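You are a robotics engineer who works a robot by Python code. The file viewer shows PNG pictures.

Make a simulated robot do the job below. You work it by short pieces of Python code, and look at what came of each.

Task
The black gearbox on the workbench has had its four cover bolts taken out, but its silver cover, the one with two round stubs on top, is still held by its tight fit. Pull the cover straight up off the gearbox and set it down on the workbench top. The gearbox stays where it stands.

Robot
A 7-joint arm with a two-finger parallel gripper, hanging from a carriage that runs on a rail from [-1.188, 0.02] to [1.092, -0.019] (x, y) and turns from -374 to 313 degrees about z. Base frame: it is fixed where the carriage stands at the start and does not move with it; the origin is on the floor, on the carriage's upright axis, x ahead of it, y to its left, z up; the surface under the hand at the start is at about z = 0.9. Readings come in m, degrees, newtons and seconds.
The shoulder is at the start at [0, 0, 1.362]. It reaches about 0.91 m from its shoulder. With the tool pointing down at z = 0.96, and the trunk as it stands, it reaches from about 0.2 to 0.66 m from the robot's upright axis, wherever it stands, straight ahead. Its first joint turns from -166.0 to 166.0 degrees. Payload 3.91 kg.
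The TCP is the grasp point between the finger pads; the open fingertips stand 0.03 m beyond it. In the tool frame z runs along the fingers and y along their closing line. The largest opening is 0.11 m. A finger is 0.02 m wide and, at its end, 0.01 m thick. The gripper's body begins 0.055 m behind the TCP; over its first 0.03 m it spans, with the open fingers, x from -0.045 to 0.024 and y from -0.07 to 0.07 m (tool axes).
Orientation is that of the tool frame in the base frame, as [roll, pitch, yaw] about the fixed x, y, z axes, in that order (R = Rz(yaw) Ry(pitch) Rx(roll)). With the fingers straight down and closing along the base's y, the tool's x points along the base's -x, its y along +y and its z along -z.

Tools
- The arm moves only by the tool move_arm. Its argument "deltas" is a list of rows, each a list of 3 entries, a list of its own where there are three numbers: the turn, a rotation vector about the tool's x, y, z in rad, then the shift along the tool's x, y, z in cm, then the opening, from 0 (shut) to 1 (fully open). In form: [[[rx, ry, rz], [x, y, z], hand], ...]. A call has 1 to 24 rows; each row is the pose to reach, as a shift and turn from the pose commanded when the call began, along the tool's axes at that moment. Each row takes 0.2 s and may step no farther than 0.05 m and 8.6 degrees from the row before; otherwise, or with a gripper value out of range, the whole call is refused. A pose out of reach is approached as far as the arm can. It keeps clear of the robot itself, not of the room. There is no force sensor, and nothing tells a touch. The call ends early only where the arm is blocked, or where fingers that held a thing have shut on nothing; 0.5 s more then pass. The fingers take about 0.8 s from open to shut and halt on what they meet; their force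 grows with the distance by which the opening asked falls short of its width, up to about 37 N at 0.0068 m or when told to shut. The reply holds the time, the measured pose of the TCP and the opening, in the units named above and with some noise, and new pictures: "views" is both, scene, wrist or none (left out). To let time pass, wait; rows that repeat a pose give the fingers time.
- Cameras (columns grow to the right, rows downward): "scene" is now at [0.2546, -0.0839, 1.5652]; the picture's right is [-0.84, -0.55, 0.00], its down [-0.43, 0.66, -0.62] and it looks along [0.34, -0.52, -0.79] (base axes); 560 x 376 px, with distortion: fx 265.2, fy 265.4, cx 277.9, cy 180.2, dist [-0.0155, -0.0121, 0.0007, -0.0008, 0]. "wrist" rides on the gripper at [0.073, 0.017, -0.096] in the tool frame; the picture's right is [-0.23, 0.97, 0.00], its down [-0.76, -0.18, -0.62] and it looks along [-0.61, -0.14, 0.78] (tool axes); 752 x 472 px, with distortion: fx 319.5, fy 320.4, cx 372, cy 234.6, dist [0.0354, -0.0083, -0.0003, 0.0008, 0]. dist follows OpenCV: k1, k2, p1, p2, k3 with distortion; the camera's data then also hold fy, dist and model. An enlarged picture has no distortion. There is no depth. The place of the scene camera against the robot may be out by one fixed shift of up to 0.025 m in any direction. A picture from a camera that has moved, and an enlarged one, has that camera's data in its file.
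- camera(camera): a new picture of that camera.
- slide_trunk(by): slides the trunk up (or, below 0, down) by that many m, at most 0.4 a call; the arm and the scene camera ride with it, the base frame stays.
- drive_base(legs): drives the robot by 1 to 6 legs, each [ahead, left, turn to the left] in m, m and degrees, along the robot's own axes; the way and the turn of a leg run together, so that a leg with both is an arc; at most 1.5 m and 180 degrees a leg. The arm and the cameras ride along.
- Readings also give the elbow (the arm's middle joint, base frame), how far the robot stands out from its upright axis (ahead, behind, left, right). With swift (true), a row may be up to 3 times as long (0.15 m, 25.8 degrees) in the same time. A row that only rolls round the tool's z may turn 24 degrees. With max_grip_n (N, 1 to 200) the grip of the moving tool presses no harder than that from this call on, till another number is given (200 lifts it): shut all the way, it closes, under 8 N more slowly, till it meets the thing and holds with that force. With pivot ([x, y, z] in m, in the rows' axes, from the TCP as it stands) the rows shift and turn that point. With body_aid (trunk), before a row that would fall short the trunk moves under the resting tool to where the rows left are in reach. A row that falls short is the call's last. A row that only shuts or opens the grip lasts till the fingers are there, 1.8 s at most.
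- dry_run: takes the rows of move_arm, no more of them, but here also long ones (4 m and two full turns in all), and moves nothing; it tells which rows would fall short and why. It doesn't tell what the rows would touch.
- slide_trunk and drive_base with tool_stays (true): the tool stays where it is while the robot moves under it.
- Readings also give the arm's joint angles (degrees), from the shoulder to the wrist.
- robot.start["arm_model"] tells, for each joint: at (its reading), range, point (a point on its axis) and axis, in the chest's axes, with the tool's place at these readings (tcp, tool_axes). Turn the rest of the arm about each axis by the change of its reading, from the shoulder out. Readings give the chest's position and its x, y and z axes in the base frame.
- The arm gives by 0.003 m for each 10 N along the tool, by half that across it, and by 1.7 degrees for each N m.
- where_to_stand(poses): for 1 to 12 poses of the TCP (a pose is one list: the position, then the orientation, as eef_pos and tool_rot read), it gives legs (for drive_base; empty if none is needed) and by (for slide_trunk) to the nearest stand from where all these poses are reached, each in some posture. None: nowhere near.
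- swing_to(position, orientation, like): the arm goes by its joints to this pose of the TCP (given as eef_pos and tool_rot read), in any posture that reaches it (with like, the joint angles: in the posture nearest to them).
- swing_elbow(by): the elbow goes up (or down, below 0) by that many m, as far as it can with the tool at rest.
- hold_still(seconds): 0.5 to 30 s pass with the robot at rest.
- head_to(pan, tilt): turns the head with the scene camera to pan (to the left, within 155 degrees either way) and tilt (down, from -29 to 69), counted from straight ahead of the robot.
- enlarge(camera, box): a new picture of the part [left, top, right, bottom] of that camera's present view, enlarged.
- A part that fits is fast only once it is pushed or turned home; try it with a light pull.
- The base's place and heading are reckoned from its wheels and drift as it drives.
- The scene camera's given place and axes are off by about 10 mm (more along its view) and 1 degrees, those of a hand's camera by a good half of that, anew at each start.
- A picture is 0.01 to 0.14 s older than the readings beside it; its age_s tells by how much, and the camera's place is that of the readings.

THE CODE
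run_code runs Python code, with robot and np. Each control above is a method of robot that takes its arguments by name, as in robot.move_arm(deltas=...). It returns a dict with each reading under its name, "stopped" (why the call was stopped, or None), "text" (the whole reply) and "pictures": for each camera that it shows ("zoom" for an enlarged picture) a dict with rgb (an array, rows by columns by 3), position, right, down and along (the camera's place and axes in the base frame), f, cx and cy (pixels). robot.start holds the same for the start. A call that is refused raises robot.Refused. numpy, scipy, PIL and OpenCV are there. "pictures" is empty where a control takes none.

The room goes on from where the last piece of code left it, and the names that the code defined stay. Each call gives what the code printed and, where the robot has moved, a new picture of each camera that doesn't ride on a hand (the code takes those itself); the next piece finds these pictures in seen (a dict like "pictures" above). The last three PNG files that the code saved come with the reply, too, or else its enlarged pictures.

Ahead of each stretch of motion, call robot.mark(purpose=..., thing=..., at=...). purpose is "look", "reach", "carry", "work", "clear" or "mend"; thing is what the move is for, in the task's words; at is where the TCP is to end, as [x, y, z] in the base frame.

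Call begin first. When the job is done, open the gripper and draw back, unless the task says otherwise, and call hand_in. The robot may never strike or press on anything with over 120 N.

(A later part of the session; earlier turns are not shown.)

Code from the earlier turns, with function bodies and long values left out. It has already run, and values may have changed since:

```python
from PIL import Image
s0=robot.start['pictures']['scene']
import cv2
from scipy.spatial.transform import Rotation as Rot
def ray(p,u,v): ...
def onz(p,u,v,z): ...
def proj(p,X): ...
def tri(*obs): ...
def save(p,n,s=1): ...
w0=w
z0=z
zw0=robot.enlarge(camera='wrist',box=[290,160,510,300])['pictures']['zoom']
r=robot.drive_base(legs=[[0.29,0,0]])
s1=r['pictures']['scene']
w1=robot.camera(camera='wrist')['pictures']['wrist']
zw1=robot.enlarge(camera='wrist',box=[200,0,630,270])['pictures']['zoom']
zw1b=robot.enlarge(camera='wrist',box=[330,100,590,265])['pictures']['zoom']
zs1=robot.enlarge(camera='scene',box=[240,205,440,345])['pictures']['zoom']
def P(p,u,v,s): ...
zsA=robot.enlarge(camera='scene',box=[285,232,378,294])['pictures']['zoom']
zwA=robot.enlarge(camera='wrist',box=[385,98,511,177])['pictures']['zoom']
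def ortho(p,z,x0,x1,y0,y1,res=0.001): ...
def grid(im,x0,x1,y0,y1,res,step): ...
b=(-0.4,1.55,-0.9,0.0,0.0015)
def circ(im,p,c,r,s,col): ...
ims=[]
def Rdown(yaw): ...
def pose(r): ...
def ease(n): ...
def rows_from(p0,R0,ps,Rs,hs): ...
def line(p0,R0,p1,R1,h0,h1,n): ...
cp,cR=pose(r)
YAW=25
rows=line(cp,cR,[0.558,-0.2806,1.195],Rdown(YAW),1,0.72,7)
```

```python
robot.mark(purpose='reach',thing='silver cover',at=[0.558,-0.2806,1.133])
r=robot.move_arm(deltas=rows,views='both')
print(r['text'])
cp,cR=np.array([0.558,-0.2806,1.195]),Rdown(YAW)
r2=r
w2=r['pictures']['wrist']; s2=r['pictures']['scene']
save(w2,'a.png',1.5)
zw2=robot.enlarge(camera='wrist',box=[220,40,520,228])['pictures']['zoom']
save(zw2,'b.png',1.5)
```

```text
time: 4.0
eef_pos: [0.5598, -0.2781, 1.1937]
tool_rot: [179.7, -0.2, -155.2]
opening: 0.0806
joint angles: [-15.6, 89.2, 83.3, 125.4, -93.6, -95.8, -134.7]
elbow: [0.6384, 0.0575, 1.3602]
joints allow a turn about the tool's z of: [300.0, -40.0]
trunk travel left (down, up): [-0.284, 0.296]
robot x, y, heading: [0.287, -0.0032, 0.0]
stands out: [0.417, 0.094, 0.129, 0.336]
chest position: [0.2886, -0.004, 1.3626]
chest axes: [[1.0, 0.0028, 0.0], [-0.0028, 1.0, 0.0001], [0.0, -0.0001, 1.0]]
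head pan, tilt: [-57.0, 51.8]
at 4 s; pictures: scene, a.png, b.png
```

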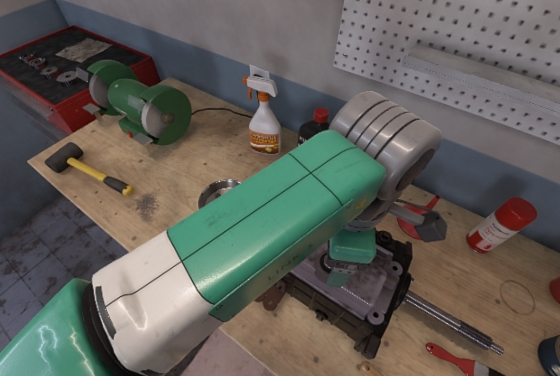

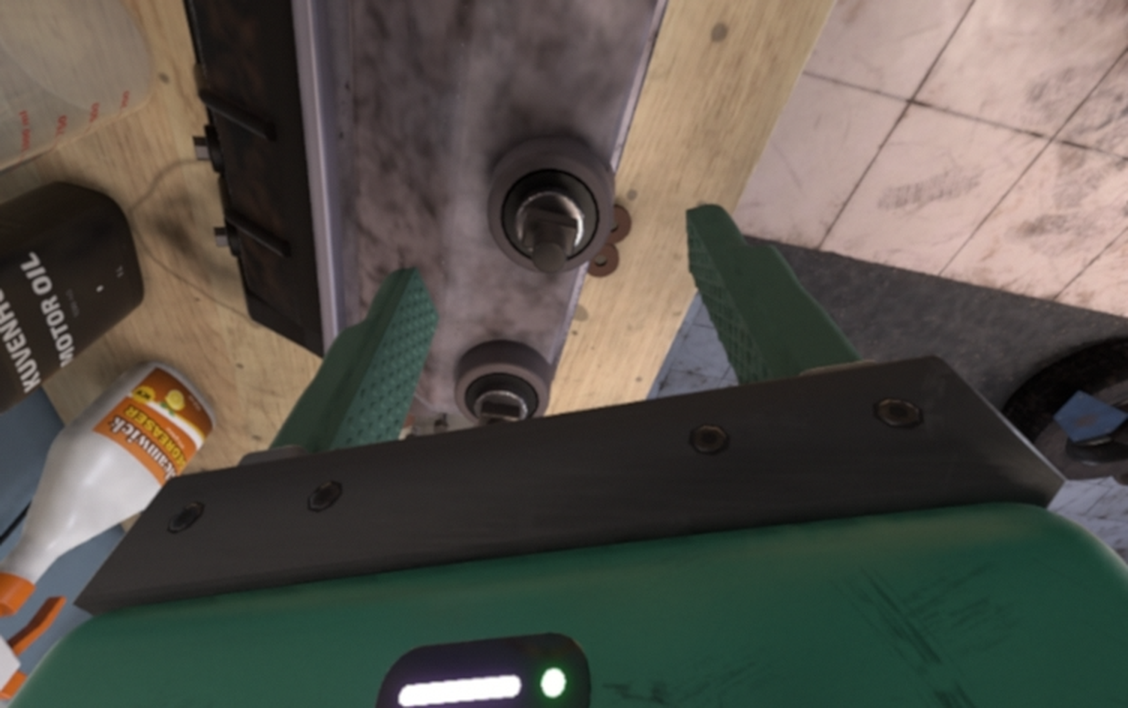

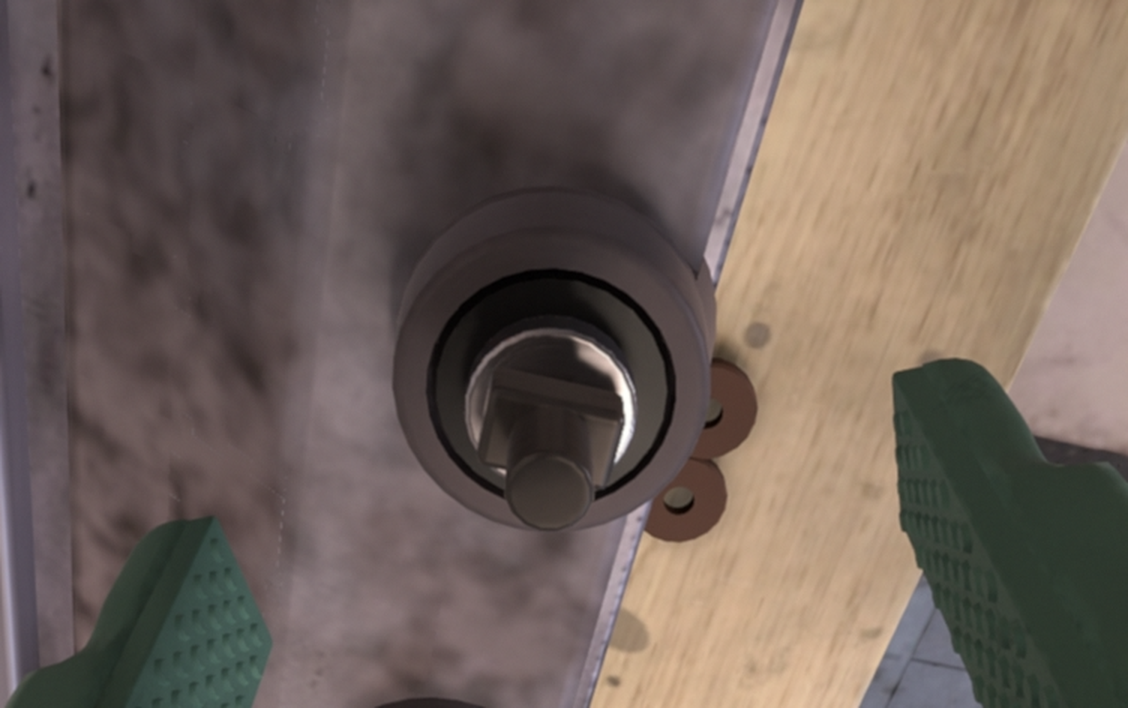

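```python
print('pin',tri(P(zw2,549,491,1.5),P(zwA,623,545,1.5)))
print('ring',tri(P(zw2,551,388,1.5),P(zwA,559,397,1.5)))
print('notch',tri(P(zw2,697,277,1.5),P(zwA,717,133,1.5)))
print('knot',tri(P(zw2,757,334,1.5),P(zwA,818,89,1.5)))
print('pin s',tri(P(zw2,549,491,1.5),P(zsA,583,278,2)))
print('ring s',tri(P(zw2,551,388,1.5),P(zsA,547,367,2)))
print('notch s',tri(P(zw2,697,277,1.5),P(zsA,570,583,2)))
p2,R2=pose(r2)
print('cam in tool',R2.inv().apply(zw2['position']-p2),R2.inv().apply(w2['position']-p2))
for (u,v) in [(215,517),(272,642),(893,373),(901,528)]:
    o,d=ray(*P(zw2,u,v,1.5)); o=R2.inv().apply(o-p2); d=R2.inv().apply(d)
    print(o+d*(0.03-o[2])/d[2])
for i in range(4):
    q=robot.camera(camera='wrist'); print(q['text'][:120], q['pictures']['wrist']['position'],q['pictures']['wrist']['along'])
zs2=robot.enlarge(camera='scene',box=[290,225,400,299])['pictures']['zoom'];save(zs2,'a.png',2)
```

```text
pin (array([ 0.5474, -0.2833,  1.1678]), [0.00022567947156032665, 0.00022567947156032337])
ring (array([ 0.5474, -0.2832,  1.1385]), [0.0004124116945295019, 0.00041241169452925497])
notch (array([ 0.5387, -0.2627,  1.1082]), [0.0007160280153049284, 0.0007160280153050138])
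knot (array([ 0.6122, -0.2047,  0.9048]), [0.0008059860062739298, 0.0008059860062738633])
pin s (array([ 0.5588, -0.282 ,  1.1471]), [0.0006817880222811988, 0.0006817880222810811])
ring s (array([ 0.5585, -0.2822,  1.1141]), [0.0007740309658045649, 0.0007740309658047542])
notch s (array([ 0.5423, -0.262 ,  1.0987]), [0.0005520290141032426, 0.0005520290141031944])
cam in tool [ 0.0746  0.0173 -0.0969] [ 0.0746  0.0173 -0.0969]
[ 0.0167 -0.0395  0.03  ]
[-0.0015 -0.0397  0.03  ]
[0.0164 0.0394 0.03  ]
[-0.003  0.039  0.03 ]
taken [ 0.4853 -0.294   1.2909] [ 0.6066  0.1281 -0.7846]
taken [ 0.4853 -0.294   1.2909] [ 0.6066  0.1281 -0.7846]
taken [ 0.4853 -0.294   1.2909] [ 0.6066  0.1281 -0.7846]
taken [ 0.4853 -0.294   1.2909] [ 0.6066  0.1281 -0.7846]
at 4 s; pictures: a.png
```

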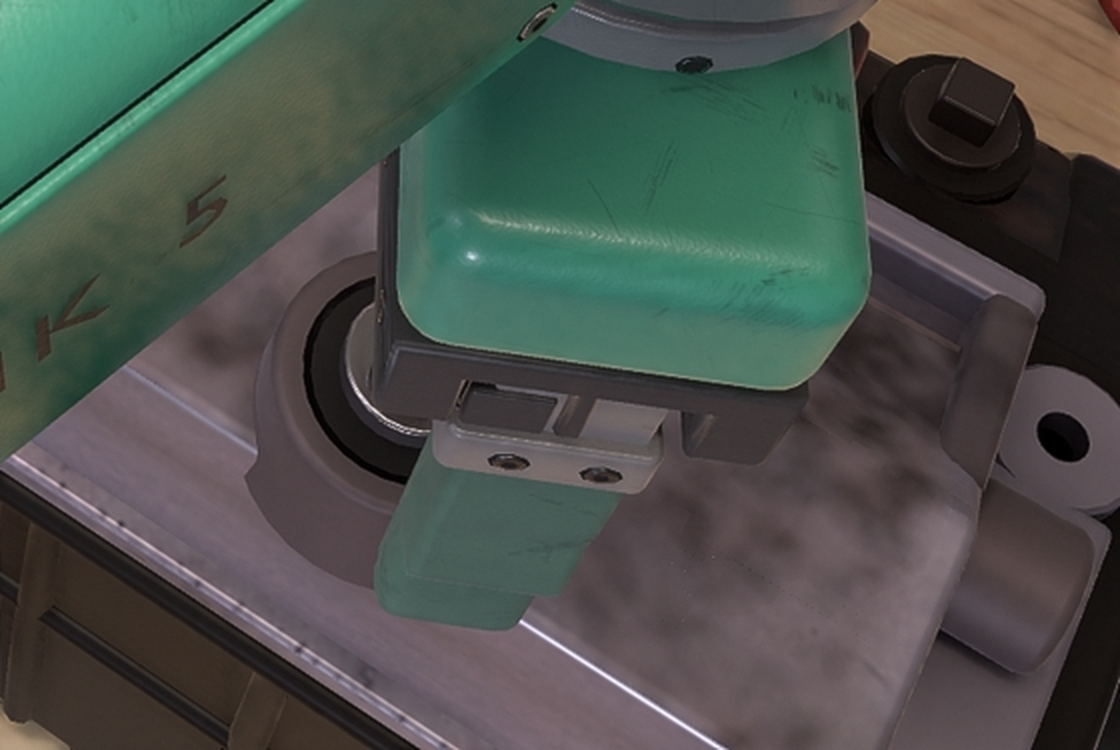

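```python
from scipy.ndimage import map_coordinates,gaussian_filter
from scipy.optimize import least_squares
def ringpts(p,c,r,s,lo=.86,hi=1.14,z=1.117):
    g=gaussian_filter(p['rgb'].astype(float).mean(2),0.8)
    C=onz(*P(p,*c,s),z); out=[]
    for t in np.linspace(0,2*np.pi,72,endpoint=False):
        rr=np.linspace(lo,hi,60)*r
        q=np.array([proj(p,C+k*np.array([np.cos(t),np.sin(t),0])) for k in rr])
        val=map_coordinates(g,[q[:,1],q[:,0]],order=1)
        i=val.argmin()
        if 3<i<52 and val[-1]-val[i]>20 and val[i]<22:
            thr=(val[i]+np.median(val[-6:]))/2
            j=i+np.argmax(val[i:]>thr); out.append(q[j])
    out=np.array(out)
    for it in range(3):
        X=np.array([onz(p,*q,z)[:2] for q in out])
        f=least_squares(lambda a:np.hypot(*(X-a[:2]).T)-a[2],[*C[:2],r],loss='soft_l1',f_scale=1e-4)
        out=out[np.abs(f.fun)<0.0004]
    print(len(out),f.x,f.x[2]*1000,np.std(f.fun), 'h',p['position'][2]-z)
    return out,f.x
rA1,f1=ringpts(zwA,(559,397),.0183,1.5)
rA2,f2=ringpts(zw2,(551,388),.0183,1.5)
rAs,fs=ringpts(zsA,(547,367),.0183,2)
h1=zwA['position'][2]-1.117;h2=zw2['position'][2]-1.117
k1=f1[2]/h1;k2=f2[2]/h2
dz=(k1*h1-k2*h2)/(k2-k1); print('ring z by size',1.117-dz,'r',k1*(h1+dz))
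zw2w=robot.enlarge(camera='wrist',box=[60,0,560,314])['pictures']['zoom'];save(zw2w,'a.png',1.5)
b=(0.48,0.72,-0.40,-0.23,0.0003)
Image.fromarray(np.vstack([ortho(zw1,1.10,*b),ortho(zw2w,1.10,*b)])).save('b.png')
```

```text
63 [ 0.5577 -0.28    0.0186] 18.563262870001033 3.8606706625624966e-05 h 0.26570000000000005
59 [ 0.5578 -0.2817  0.0187] 18.739405561565437 3.697740582766376e-05 h 0.17389999999999994
53 [ 0.5594 -0.2818  0.0189] 18.870086992990682 4.958525950206676e-05 h 0.44819999999999993
ring z by size 1.1216482799668528 r 0.018238508474374197
at 4 s; pictures: a.png, b.png
```

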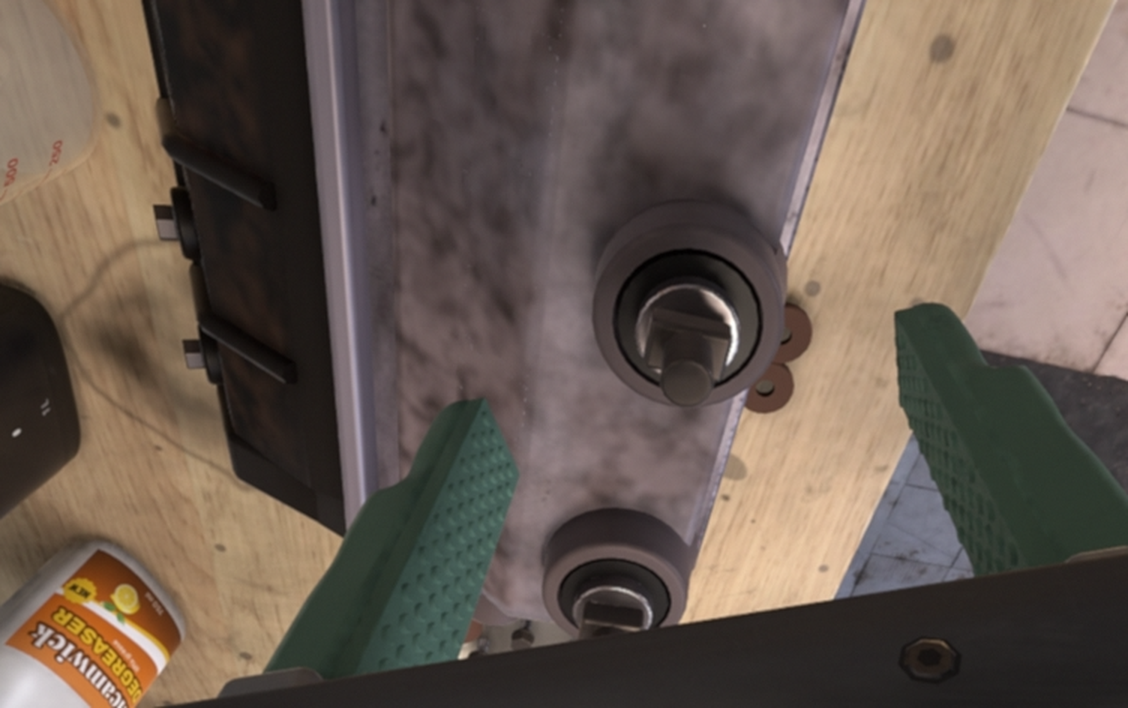

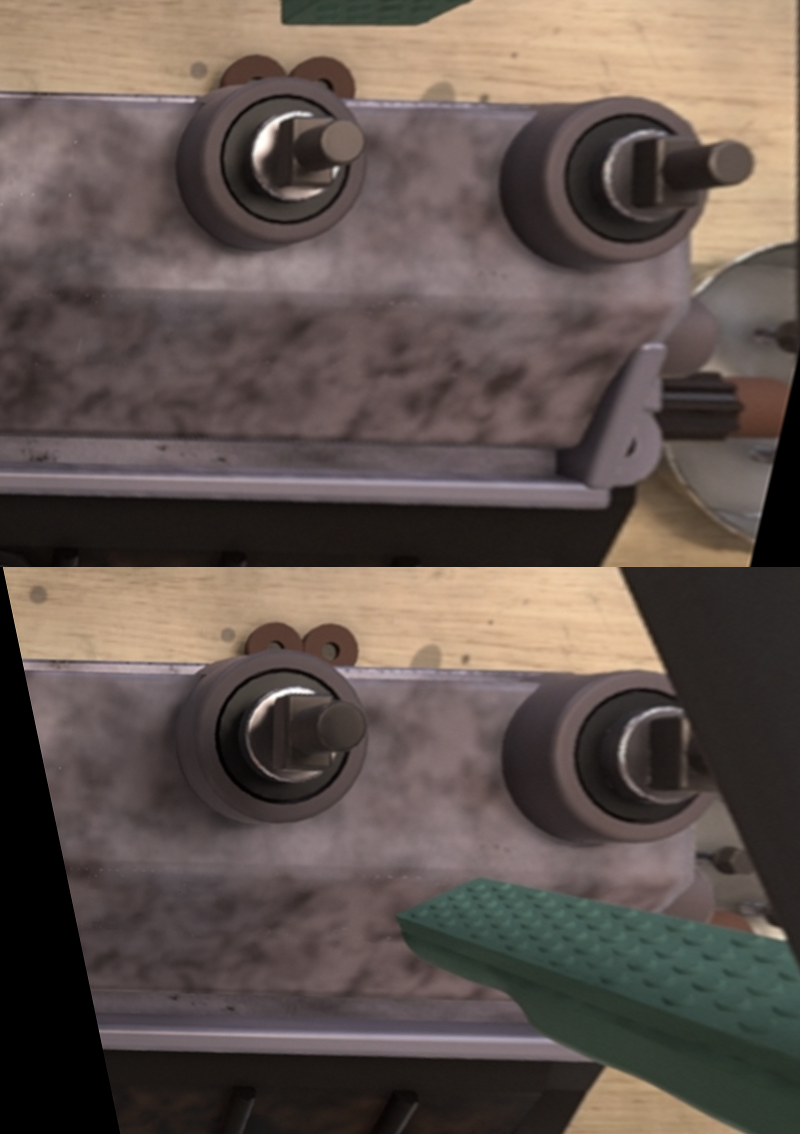

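```python
print(zs2['position'],zsA['position'])
for dz in (0,0.008):
  for (u,v) in [(380,610),(520,630)]:
    o,d=ray(*P(zs2,u,v,2)); o=o+zs2['along']*dz; o=R2.inv().apply(o-p2); d=R2.inv().apply(d)
    print(dz,o+d*(0.03-o[2])/d[2])
p1,R1=np.array([0.5067,-0.3376,1.2881]),Rot.from_euler('xyz',[180,.1,-179.8],degrees=True)
for dz in (0,0.008):
  for (u,v) in [(741,213),(822,254)]:
    o,d=ray(*P(zs1,u,v,2)); o=o+zs2['along']*dz; o=R1.inv().apply(o-p1); d=R1.inv().apply(d)
    print(dz,o+d*(0.03-o[2])/d[2])
zf=robot.enlarge(camera='wrist',box=[420,120,600,270])['pictures']['zoom'];
zf2=robot.enlarge(camera='wrist',box=[150,160,330,310])['pictures']['zoom'];
def gam(p,g=0.6): return (255*(p['rgb']/255.)**g).astype('u1')
Image.fromarray(np.vstack([gam(zf),gam(zf2)])).save('a.png')
```

```text
[ 0.5423 -0.0883  1.5658] [ 0.5417 -0.0883  1.5652]
0 [-0.0089  0.0516  0.03  ]
0 [0.0113 0.0515 0.03  ]
0.008 [-0.0105  0.0487  0.03  ]
0.008 [0.0094 0.0486 0.03  ]
0 [-0.0098  0.0668  0.03  ]
0 [0.0094 0.0664 0.03  ]
0.008 [-0.013   0.0664  0.03  ]
0.008 [0.0058 0.066  0.03  ]
at 4 s; pictures: a.png
```

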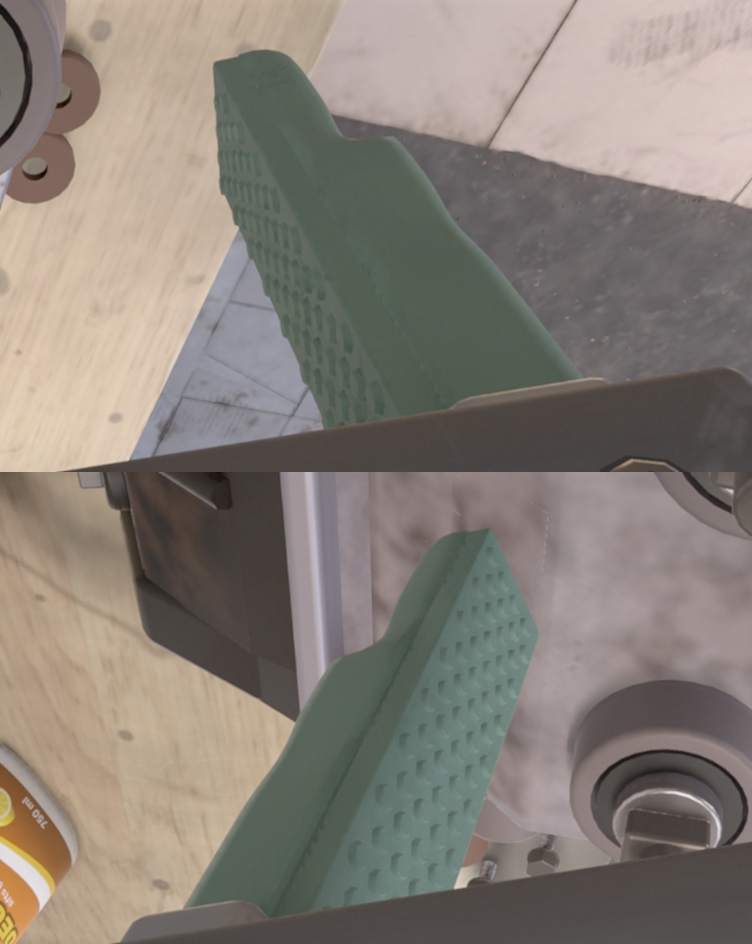

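```python
p0_,R0_=pose(robot.start)
stn=[(p0_,R0_),(p1,R1),(p2,R2)]
pts={'pinA':[('w',1,P(zwA,623,545,1.5)),('w',2,P(zw2,549,491,1.5)),('s',1,P(zsA,583,278,2))],
'notch':[('w',1,P(zwA,717,133,1.5)),('w',2,P(zw2,697,277,1.5)),('s',1,P(zsA,570,583,2))],
'pinB':[('w',1,P(zw1b,550,643,1.5)),('s',0,P(z0,468,288,2))],
'h1':[('w',0,P(zw0,491,521,1.5)),('w',1,P(zw1,327,38,1.5)),('s',1,P(zs1,842,332,2)),('s',2,P(zs2,1063,437,2))],
'h2':[('w',0,P(zw0,854,467,1.5)),('s',1,P(zs1,742,579,2))],
'k1':[('w',0,P(zw0,1108,425,1.5)),('w',1,P(zw1,841,248,1.5)),('s',1,P(zs1,136,718,2))],
'k2':[('w',0,P(zw0,954,457,1.5)),('w',1,P(zwA,818,89,1.5)),('w',2,P(zw2,757,334,1.5)),('s',1,P(zs1,210,578,2))],
'k3':[('w',0,P(zw0,1017,202,1.5)),('w',1,P(zw1,778,15,1.5)),('w',2,P(zw2w,942,48,1.5))],
'k4':[('w',0,P(zw0,113,580,1.5)),('w',1,P(zw1,139,395,1.5)),('w',2,P(zw2w,113,120,1.5))],
}
names=list(pts)
def cam(kind,i,p,a):
    q=dict(p); pi,Ri=stn[i]
    base=a[12+6*i:18+6*i]; arm=a[30+6*i:36+6*i]
    if kind=='w':
        dR=Rot.from_rotvec(Ri.apply(a[0:3])+arm[:3]+base[:3]); dt=Ri.apply(a[3:6])+arm[3:]+base[3:]
    else:
        dR=Rot.from_rotvec(a[6:9]+base[:3]); dt=a[9:12]+base[3:]
    q['position']=p['position']+dt
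    for k in('right','down','along'): q[k]=dR.apply(p[k])
    return q
d2r=np.pi/180
sig=np.r_[[.5*d2r]*3,[.004]*3,[.8*d2r]*3,[.012]*3,
  [.02*d2r,.02*d2r,.2*d2r,.003,.003,.0005],[.02*d2r,.02*d2r,.05*d2r,.0007,.0007,.0005]*2,
  [.12*d2r,.12*d2r,.12*d2r,.001,.001,.001]*3]
def res(a):
    out=[a[:48]/sig]; C=a[48:51]; rr=a[51]; X=dict(zip(names,a[52:].reshape(-1,3)))
    for n in names:
        for kind,i,(p,u,v) in pts[n]:
            out.append((proj(cam(kind,i,p,a),X[n])-[u,v])/p['f']/0.0012)
    for kind,i,p,q in(('w',1,zwA,rA1),('w',2,zw2,rA2),('s',1,zsA,rAs)):
        c=cam(kind,i,p,a)
        out.append(np.array([np.linalg.norm(onz(c,*k,C[2])[:2]-C[:2])-rr for k in q[::4]])/0.00012)
    out.append((X['pinA'][:2]-C[:2])/.0002)
    out.append(np.array([X['pinA'][2]-X['pinB'][2],X['h1'][2]-X['h2'][2]]+[X['k1'][2]-X[k][2] for k in('k2','k3','k4')])/.0003)
    for (u,v),t in zip([(215,517),(272,642),(893,373),(901,528)],[(.01,-.0403),(-.01,-.0403),(.01,.0403),(-.01,.0403)]):
        p,u,v=P(zw2,u,v,1.5)
        out.append((proj(cam('w',2,p,a),p2+R2.apply([*t,.03]))-[u,v])/p['f']/0.008)
    for i,pp,(u,v),t in[(2,zs2,(380,610),(-.01,.0503)),(2,zs2,(520,630),(.01,.0503)),(1,zs1,(741,213),(-.01,.065)),(1,zs1,(822,254),(.01,.065))]:
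        p,u,v=P(pp,u,v,2)
        out.append((proj(cam('s',i,p,a),stn[i][0]+stn[i][1].apply([*t,.03]))-[u,v])/p['f']/0.006)
    return np.concatenate(out)
a0=np.r_[np.zeros(48),.558,-.281,1.117,.0186,np.concatenate([tri(*[o[2] for o in pts[n]])[0] for n in names])]
f=least_squares(res,a0,x_scale=np.r_[sig,np.full(len(a0)-48,.002)])
A=f.x; cov=np.linalg.inv(f.jac.T@f.jac); sd=np.sqrt(np.diag(cov))
print(2*f.cost,len(f.fun)-len(A))
print('w',A[:3]/d2r,A[3:6],'s',A[6:9]/d2r,A[9:12]); print('ring',A[48:52],sd[48:52])
for n,x,s in zip(names,A[52:].reshape(-1,3),sd[52:].reshape(-1,3)): print(n,x,s)
print(f.fun[-16:])
```

```text
14.828395593200302 91
w [-0.0126 -0.112  -0.3481] [-0.0034  0.0005 -0.0047] s [-0.3001 -0.0657 -0.0959] [ 0.0007 -0.0013 -0.0057]
ring [ 0.5596 -0.2795  1.1261  0.0183] [0.0008 0.0006 0.0016 0.0001]
pinA [ 0.5596 -0.2794  1.1562] [0.0008 0.0006 0.0015]
notch [ 0.5436 -0.2603  1.1094] [0.0008 0.0006 0.0019]
pinB [ 0.6551 -0.2842  1.1562] [0.0016 0.0009 0.0015]
h1 [ 0.4548 -0.3626  1.0654] [0.001  0.0011 0.0023]
h2 [ 0.4566 -0.2648  1.0655] [0.001  0.0009 0.0023]
k1 [ 0.6171 -0.1393  0.8968] [0.0017 0.0016 0.0036]
k2 [ 0.6205 -0.1992  0.8968] [0.0016 0.0013 0.0036]
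k3 [ 0.5013 -0.1748  0.8968] [0.0012 0.0014 0.0036]
k4 [ 0.612  -0.554   0.8968] [0.0024 0.0027 0.0036]
[ 0.4905 -0.1153  0.8179  0.5282 -0.6626  0.3402 -0.4497  0.0838 -0.3681
  0.2534 -0.367   0.2953  0.7452 -0.4968  1.2194 -0.0402]
at 4 s; pictures: none, as the robot has not moved
```

```python
cp=p2.copy()
tgt=np.array([0.5598,-0.2795,1.141])
robot.mark(purpose='reach',thing='silver cover',at=tgt.tolist())
r=robot.move_arm(deltas=line(cp,cR,tgt,cR,.72,.56,5),views='both'); cp=tgt
print(r['text']); r3=r
zw3=robot.enlarge(camera='wrist',box=[220,80,520,268])['pictures']['zoom']
zs3=robot.enlarge(camera='scene',box=[260,215,420,322])['pictures']['zoom']
Image.fromarray(gam(zw3,.75)).resize((1128,708),Image.LANCZOS).save('a.png');save(zs3,'b.png',2)
```

```text
time: 6.0
eef_pos: [0.5581, -0.2823, 1.1422]
tool_rot: [179.6, -0.2, -155.2]
opening: 0.0604
joint angles: [-15.5, 85.7, 90.2, 125.4, -86.8, -92.3, -134.5]
elbow: [0.64, 0.053, 1.3352]
joints allow a turn about the tool's z of: [300.0, -40.0]
trunk travel left (down, up): [-0.284, 0.296]
robot x, y, heading: [0.287, -0.0032, 0.0]
stands out: [0.419, 0.094, 0.124, 0.338]
chest position: [0.2886, -0.0041, 1.3623]
chest axes: [[1.0, 0.0028, 0.0], [-0.0028, 1.0, 0.0], [0.0, 0.0, 1.0]]
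head pan, tilt: [-57.0, 51.8]
at 6 s; pictures: scene, a.png, b.png
```

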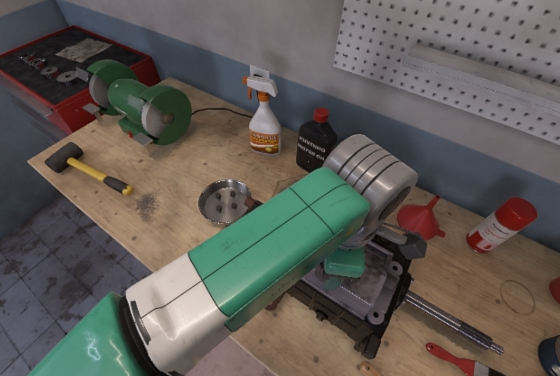

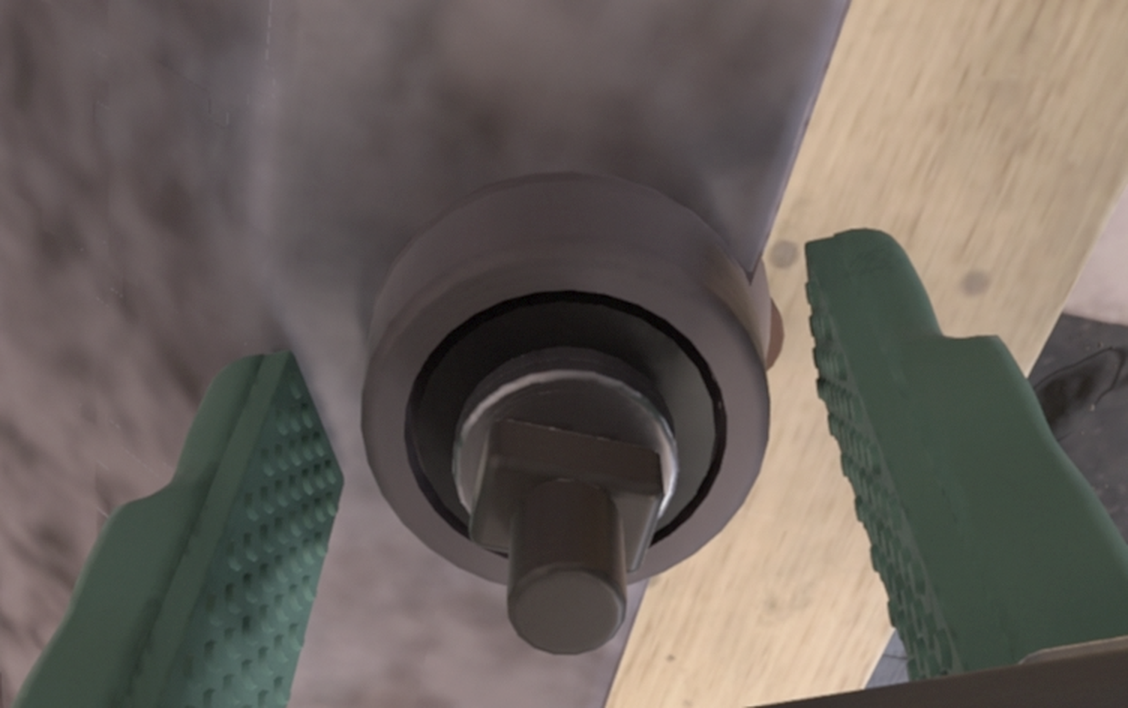

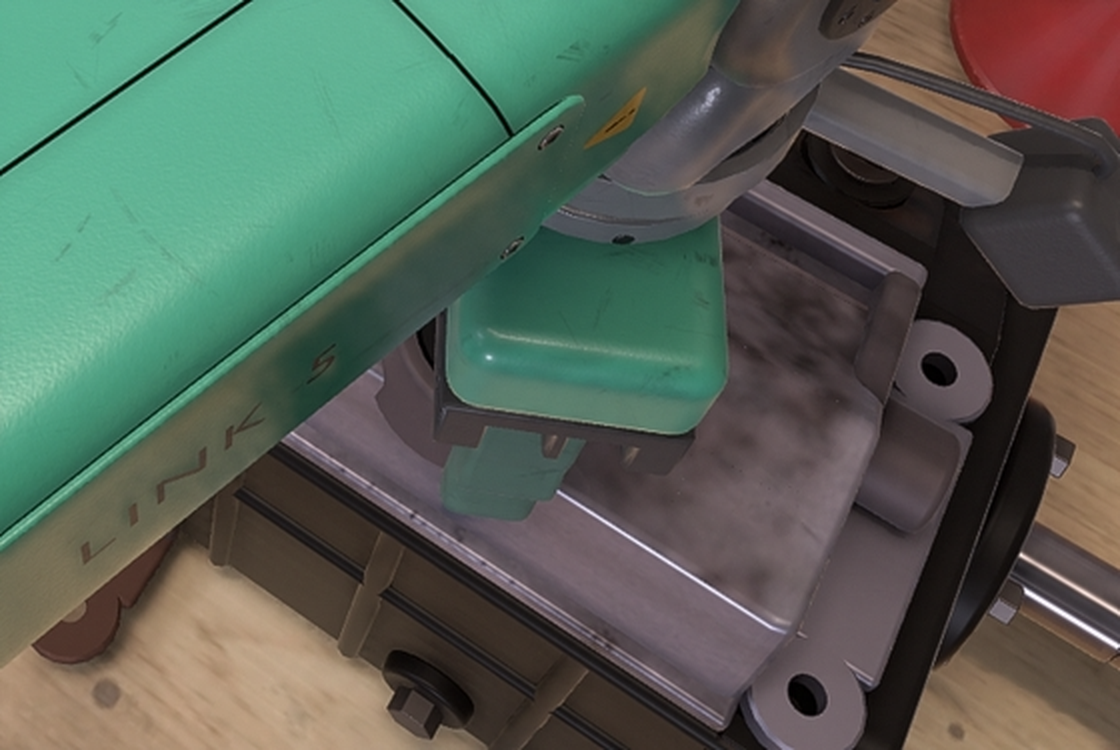

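```python
def toolcam(p):
    c=cam('w',2,zw2,A); q=dict(p)
    q['position']=R2.inv().apply(c['position']-p2)
    for k in('right','down','along'): q[k]=R2.inv().apply(c[k])
    return q
rA3,f3=ringpts(zw3,(566,420),.0183,1.5,z=1.121)
def ring_tool(p,q,rad=A[51]):
    c=toolcam(p)
    f=least_squares(lambda a:[np.linalg.norm(onz(c,*k,a[2])[:2]-a[:2])-rad for k in q],[0,0,.015]); return f.x
print('ring in tool',ring_tool(zw3,rA3),ring_tool(zw2,rA2),ring_tool(zwA,rA1))
c=toolcam(zw3)
for uv in[(290,350),(344,478),(806,244),(819,395)]: print(onz(*P(c,*uv,1.5),.03))
s3=r3['pictures']['scene']
b=(0.6,1.55,-0.8,0.0,0.001)
Image.fromarray(grid(ortho(cam('s',2,s3,A),.897,*b),*b,0.1)).save('a.png')
zs3b=robot.enlarge(camera='scene',box=[70,90,310,290])['pictures']['zoom']
Image.fromarray(grid(ortho(cam('s',2,zs3b,A),.897,*b),*b,0.1)).save('a.png')
```

```text
31 [ 0.556  -0.282   0.0182] 18.195101841498214 4.528843525228598e-05 h 0.11729999999999996
ring in tool [-0.0007  0.0006  0.0156] [ 0.0535  0.0123 -0.1017] [ 0.0606  0.0027 -0.1017]
[ 0.0103 -0.0311  0.03  ]
[-0.0088 -0.0309  0.03  ]
[0.01   0.0312 0.03  ]
[-0.01    0.0308  0.03  ]
at 6 s; pictures: a.png
```

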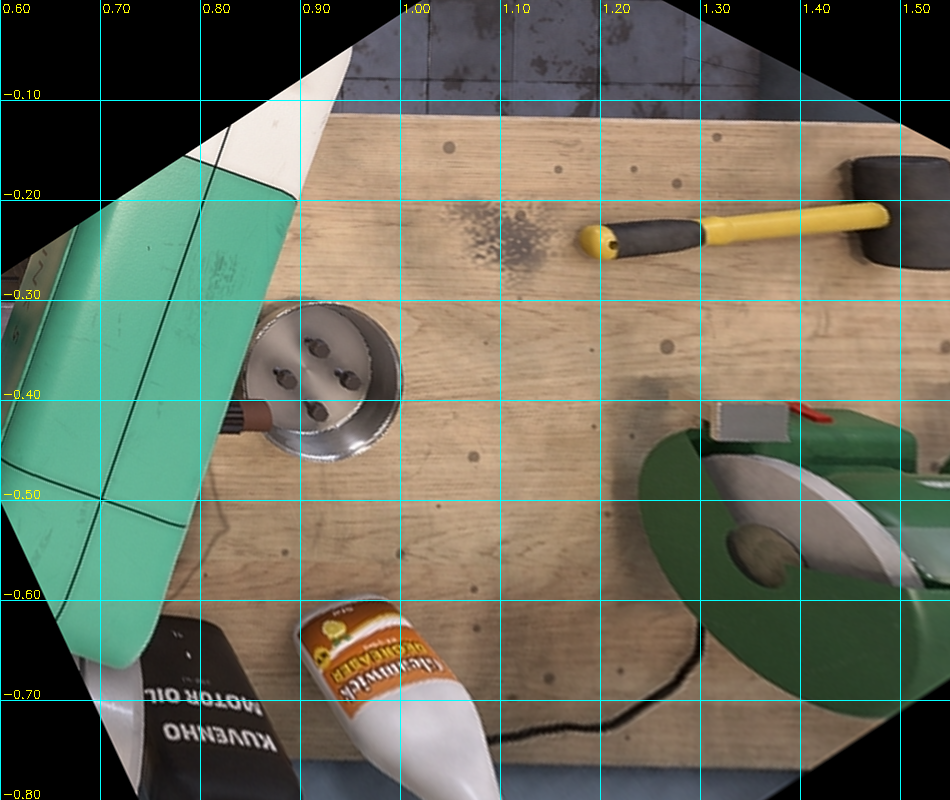

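```python
tgt=cp+[0,0,-0.001]
robot.mark(purpose='reach',thing='silver cover',at=tgt.tolist())
r=robot.move_arm(deltas=rows_from(cp,cR,[tgt,tgt],[cR]*2,[.45,0])); cp=tgt
print(r['text']); r4=r
zw4=robot.enlarge(camera='wrist',box=[220,80,520,268])['pictures']['zoom']
w4=robot.camera(camera='wrist')['pictures']['wrist']
if 0.04<r['opening']<0.053:
    tgt=cp+[0,0,0.035]
    robot.mark(purpose='work',thing='silver cover',at=tgt.tolist())
    r=robot.move_arm(deltas=rows_from(cp,cR,[cp+[0,0,k/1000] for k in(1.5,3.5,6,9,12,15,18.5,22.5,27,31.5,35)],[cR]*11,[0]*11),views='both'); cp=tgt
    print(r['text']); r5=r
    w5=r['pictures']['wrist']
    zs5=robot.enlarge(camera='scene',box=[240,205,440,345])['pictures']['zoom']
    zw5=robot.enlarge(camera='wrist',box=[220,80,520,268])['pictures']['zoom']
    Image.fromarray(np.vstack([np.hstack([gam(w4,.8),gam(w5,.8)]),np.hstack([gam(zw4,.8),gam(zw5,.8)])])).save('a.png');save(zs5,'b.png',2)
```

```text
time: 7.0
eef_pos: [0.5579, -0.2819, 1.1422]
tool_rot: [179.7, -0.2, -155.2]
opening: 0.0493
joint angles: [-15.6, 85.7, 90.2, 125.5, -86.7, -92.3, -134.6]
elbow: [0.64, 0.053, 1.3352]
joints allow a turn about the tool's z of: [300.0, -40.0]
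trunk travel left (down, up): [-0.284, 0.296]
robot x, y, heading: [0.287, -0.0032, 0.0]
stands out: [0.419, 0.094, 0.124, 0.338]
chest position: [0.2887, -0.0041, 1.3623]
chest axes: [[1.0, 0.0028, 0.0001], [-0.0028, 1.0, 0.0], [-0.0001, 0.0, 1.0]]
head pan, tilt: [-57.0, 51.8]
time: 9.4
eef_pos: [0.5582, -0.2801, 1.1637]
tool_rot: [179.6, 0.1, -154.8]
opening: 0.0219
joint angles: [-15.5, 87.0, 87.2, 125.3, -89.5, -94.2, -134.8]
elbow: [0.6391, 0.0521, 1.3461]
joints allow a turn about the tool's z of: [300.0, -40.0]
trunk travel left (down, up): [-0.285, 0.295]
robot x, y, heading: [0.287, -0.0032, 0.0]
stands out: [0.418, 0.094, 0.126, 0.338]
chest position: [0.2886, -0.004, 1.3624]
chest axes: [[1.0, 0.0027, 0.0], [-0.0027, 1.0, 0.0], [0.0, 0.0, 1.0]]
head pan, tilt: [-57.0, 51.8]
stopped in row 10: the held thing left the tool; the commanded pose is now the measured one
at 9 s; pictures: scene, a.png, b.png
```

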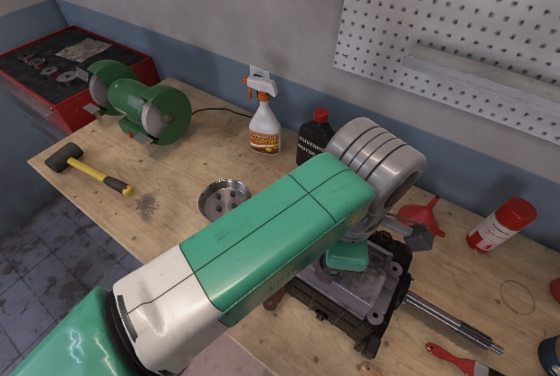

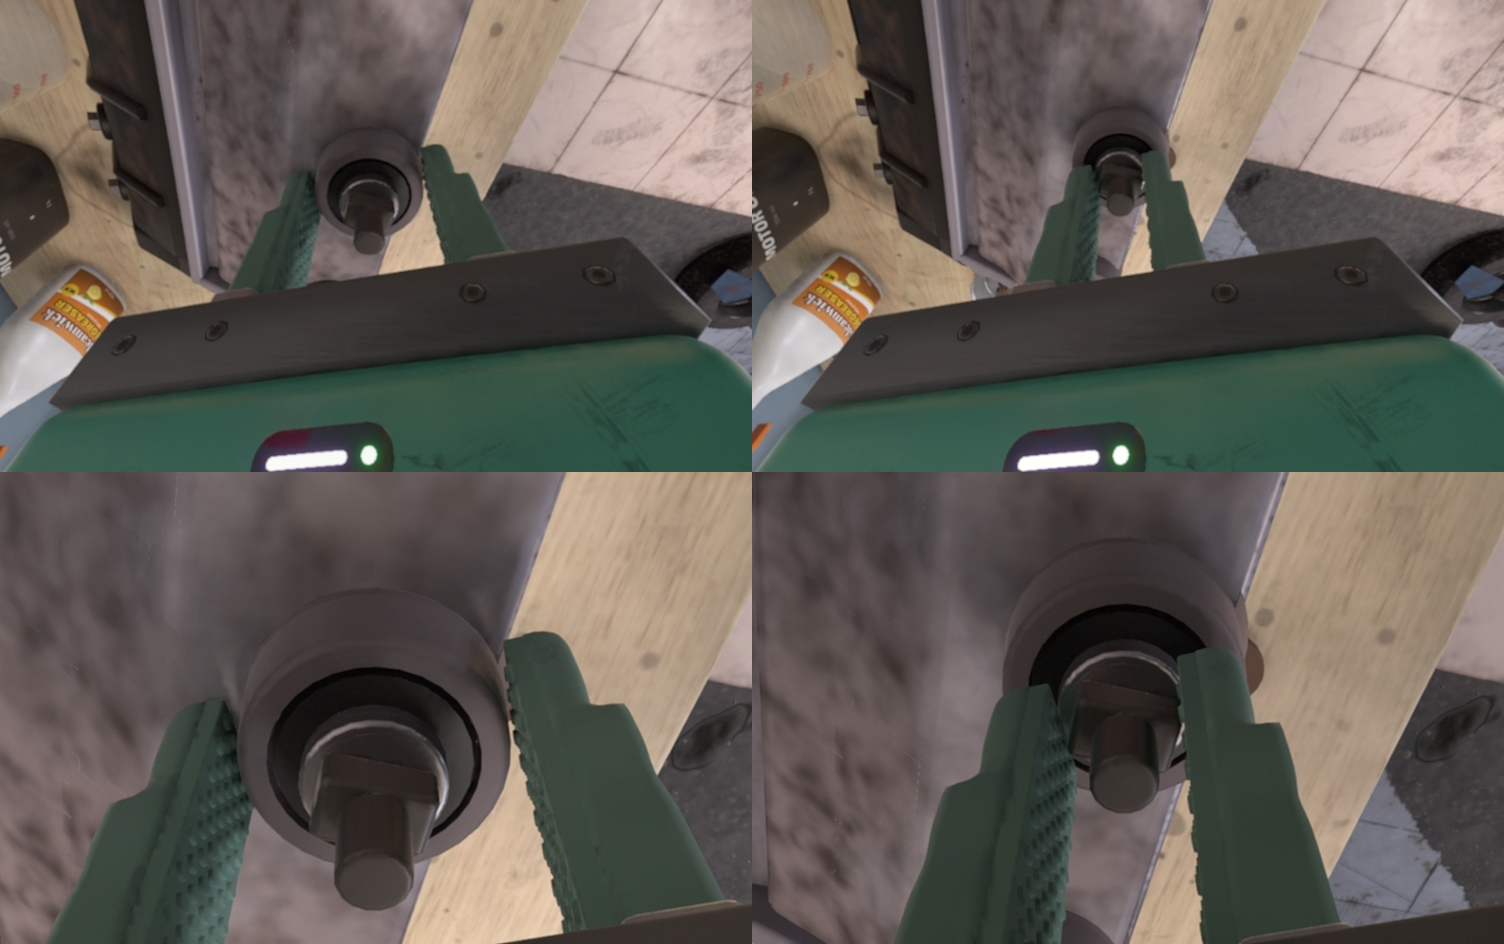

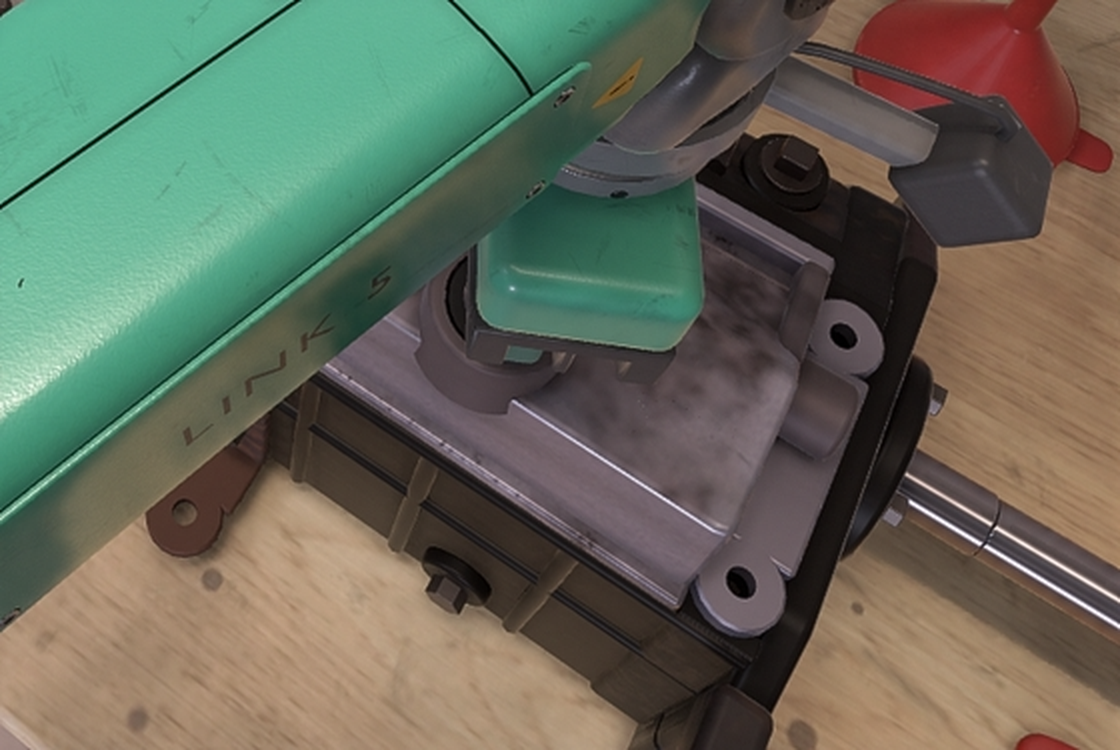

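```python
zs5b=robot.enlarge(camera='scene',box=[260,215,420,322])['pictures']['zoom']
def shift(a,b,u,v,h=14,s=12):
    A_=cv2.cvtColor(a['rgb'],cv2.COLOR_RGB2GRAY).astype('f4');B_=cv2.cvtColor(b['rgb'],cv2.COLOR_RGB2GRAY).astype('f4')
    A_=cv2.resize(np.pad(A_,40,'edge'),None,fx=6,fy=6,interpolation=cv2.INTER_CUBIC);B_=cv2.resize(np.pad(B_,40,'edge'),None,fx=6,fy=6,interpolation=cv2.INTER_CUBIC)
    u=int((u+40)*6);v=int((v+40)*6);h*=6;s*=6
    m=cv2.matchTemplate(B_[v-h-s:v+h+s,u-h-s:u+h+s],A_[v-h:v+h,u-h:u+h],cv2.TM_CCOEFF_NORMED)
    _,mx,_,l=cv2.minMaxLoc(m); return np.round((np.array(l)-s)/6,2),round(mx,2)
for n,(u,v) in dict(h1=(937,368),h2=(805,694),corner=(785,630),corner2=(915,280),railend=(915,520),plug=(415,715),knot=(106,693),bolt=(1005,602),bolt2=(1062,457),rib=(350,640),knot2=(957,731)).items():
    print(n,shift(zs3,zs5b,u/2,v/2))
Image.fromarray(np.vstack([gam(zs3,.7),gam(zs5b,.7)])).resize((1120,1500),Image.LANCZOS).save('a.png')
z=robot.enlarge(camera='scene',box=[320,280,413,342])['pictures']['zoom']; zs5c=z
Image.fromarray(gam(z,.6)).resize((1120,750),Image.LANCZOS).save('b.png')
print(zs5b['f'])
```

```text
h1 (array([-0.67,  2.  ]), 1.0)
h2 (array([-2.17,  1.33]), 1.0)
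corner (array([-2.17,  1.17]), 0.99)
corner2 (array([-0.5 ,  1.67]), 0.99)
railend (array([-1.33,  1.83]), 0.99)
plug (array([-0.17,  0.17]), 1.0)
knot (array([0.  , 0.17]), 1.0)
bolt (array([-0.17,  0.17]), 0.99)
bolt2 (array([-0.17,  0.17]), 1.0)
rib (array([-0.17,  0.17]), 1.0)
knot2 (array([-0.17,  0.17]), 1.0)
915.8
at 9 s; pictures: a.png, b.png
```

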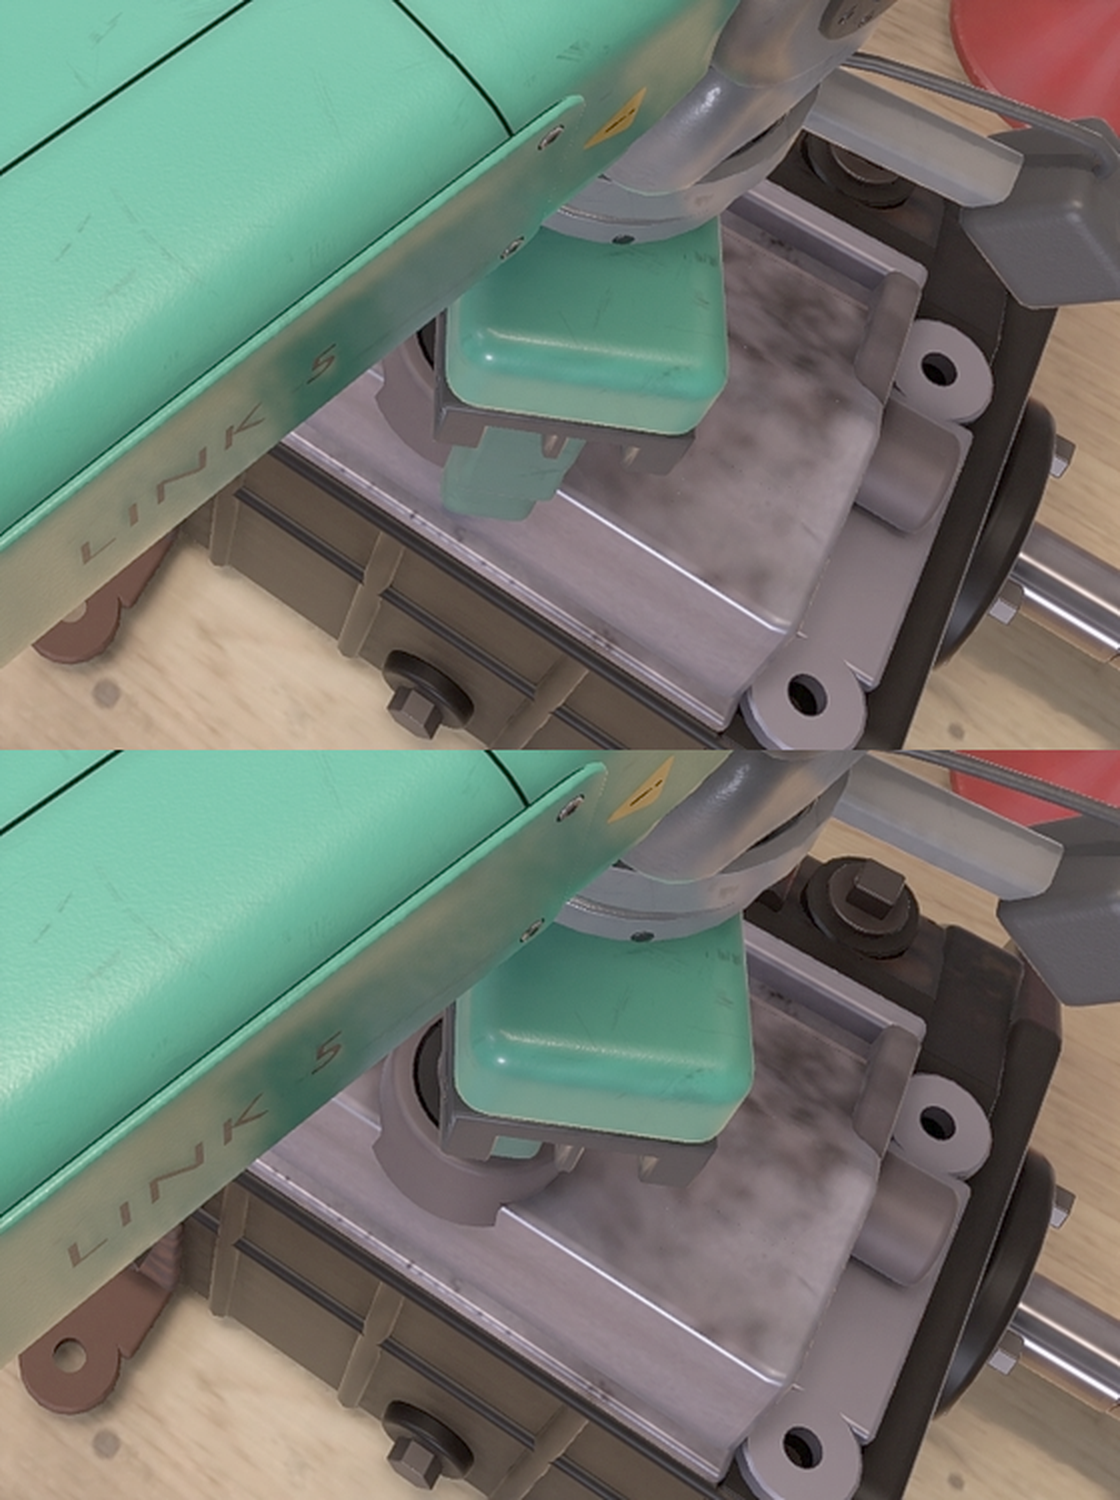

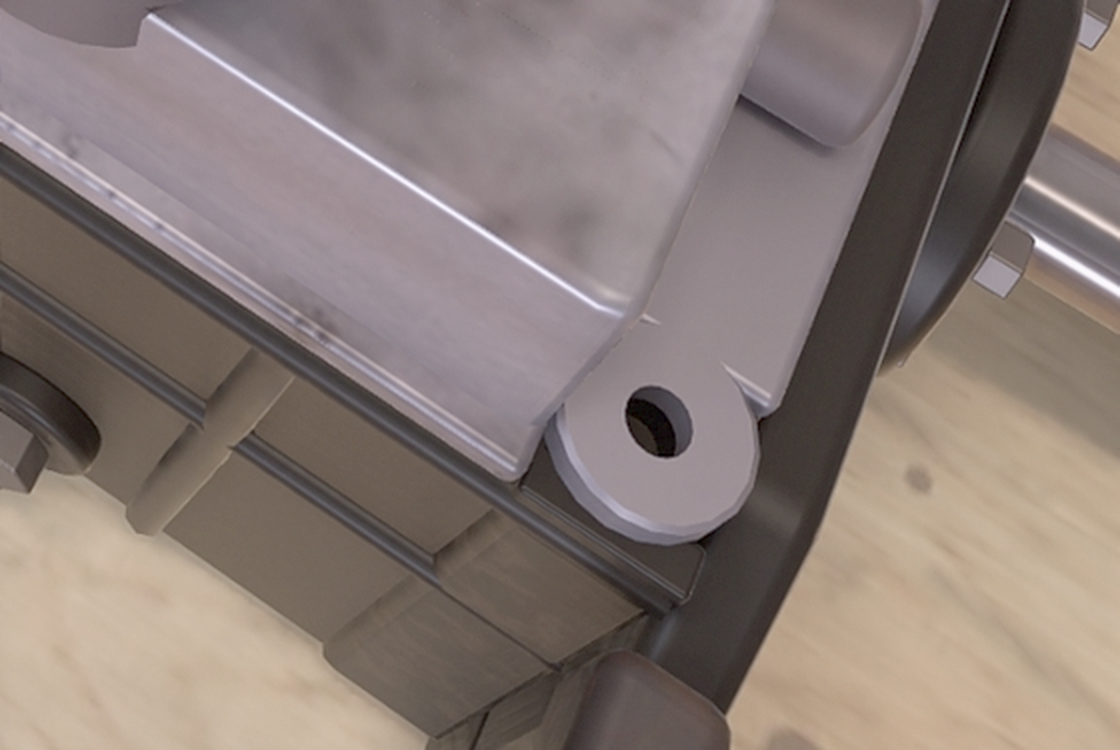

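```python
print(r5['pictures']['wrist']['position'],w4['position'],zw3['position'],zw2['position'])
cs=cam('s',2,zs3,A)
feat=dict(h1=(937,368,1.0654),h2=(805,694,1.0654),corner=(785,630,1.109),corner2=(915,280,1.075),railend=(915,520,1.07),c3=(722,722,1.062),spot=(415,516,1.062),spot2=(603,642,1.062),tex=(770,500,1.109),tex2=(790,330,1.085),tex3=(720,530,1.109),rail=(800,215,1.07))
for n,(u,v,zz) in feat.items():
    d,m=shift(zs3,zs5b,u/2,v/2,h=10,s=5)
    a=onz(cs,u/2,v/2,zz); b_=onz(cs,u/2+d[0]+.15,v/2+d[1]-.17,zz)
    print(n,a,(b_-a)*1000,m)
cs=cam('s',1,zs1,A)
for n,(u,v,zz) in dict(notchL=(418,348,1.107),notchR=(513,402,1.107),spot=(350,383,1.062),plug=(446,592,.98),ear=(182,510,.905),rib=(312,425,1.02),h2=(742,579,1.065)).items():
    d,m=shift(zs1,zs5,u/2,v/2,h=8,s=5)
    a=onz(cs,u/2,v/2,zz); b_=onz(cs,u/2+d[0],v/2+d[1],zz)
    print(n,a,(b_-a)*1000,m)
zw5w=robot.enlarge(camera='wrist',box=[60,0,560,314])['pictures']['zoom']
zw5z=robot.enlarge(camera='wrist',box=[280,100,470,240])['pictures']['zoom']
Image.fromarray(gam(zw5w,.65)).resize((1128,708),Image.LANCZOS).save('a.png')
Image.fromarray(gam(zw5z,.6)).resize((1128,708),Image.LANCZOS).save('b.png')
```

```text
[ 0.4864 -0.2956  1.2605] [ 0.4847 -0.2959  1.2382] [ 0.4851 -0.2964  1.2383] [ 0.4853 -0.294   1.2909]
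h1 [ 0.4551 -0.3626  1.0654] [-0.0798  1.1515  0.    ] 1.0
h2 [ 0.4568 -0.265   1.0654] [0.6481 1.0403 0.    ] 0.99
corner [ 0.4729 -0.2598  1.109 ] [0.6209 0.9103 0.    ] 0.99
corner2 [ 0.4696 -0.3782  1.075 ] [-0.1444  1.044   0.    ] 0.99
railend [ 0.4483 -0.318   1.07  ] [0.2449 1.137  0.    ] 0.98
c3 [ 0.4711 -0.2491  1.062 ] [0.7851 0.86   0.    ] 0.97
spot [ 0.5565 -0.2512  1.062 ] [0.6308 0.3098 0.    ] 0.99
spot2 [ 0.5029 -0.2499  1.062 ] [0.6831 0.7226 0.    ] 0.96
tex [ 0.4862 -0.2854  1.109 ] [0.6276 0.7722 0.    ] 0.91
tex2 [ 0.4945 -0.3405  1.085 ] [0.0447 0.8917 0.    ] 0.93
tex3 [ 0.4936 -0.2724  1.109 ] [0.6564 0.8754 0.    ] 0.91
rail [ 0.5026 -0.3823  1.07  ] [-3.0753  0.8891  0.    ] 0.99
notchL [ 0.5764 -0.2585  1.107 ] [-0.0095  0.2518  0.    ] 0.99
notchR [ 0.5428 -0.2598  1.107 ] [-0.0072  0.4945  0.    ] 0.98
spot [ 0.594  -0.2512  1.062 ] [0.1006 0.0657 0.    ] 1.0
plug [ 0.5334 -0.23    0.98  ] [-0.5807  0.0278  0.    ] 0.99
ear [ 0.6446 -0.2138  0.905 ] [-0.8427 -0.0587  0.    ] 0.96
rib [ 0.6025 -0.2434  1.02  ] [-0.71  -0.028  0.   ] 0.97
h2 [ 0.4563 -0.2651  1.065 ] [0.1739 1.0459 0.    ] 0.99
at 9 s; pictures: a.png, b.png
```

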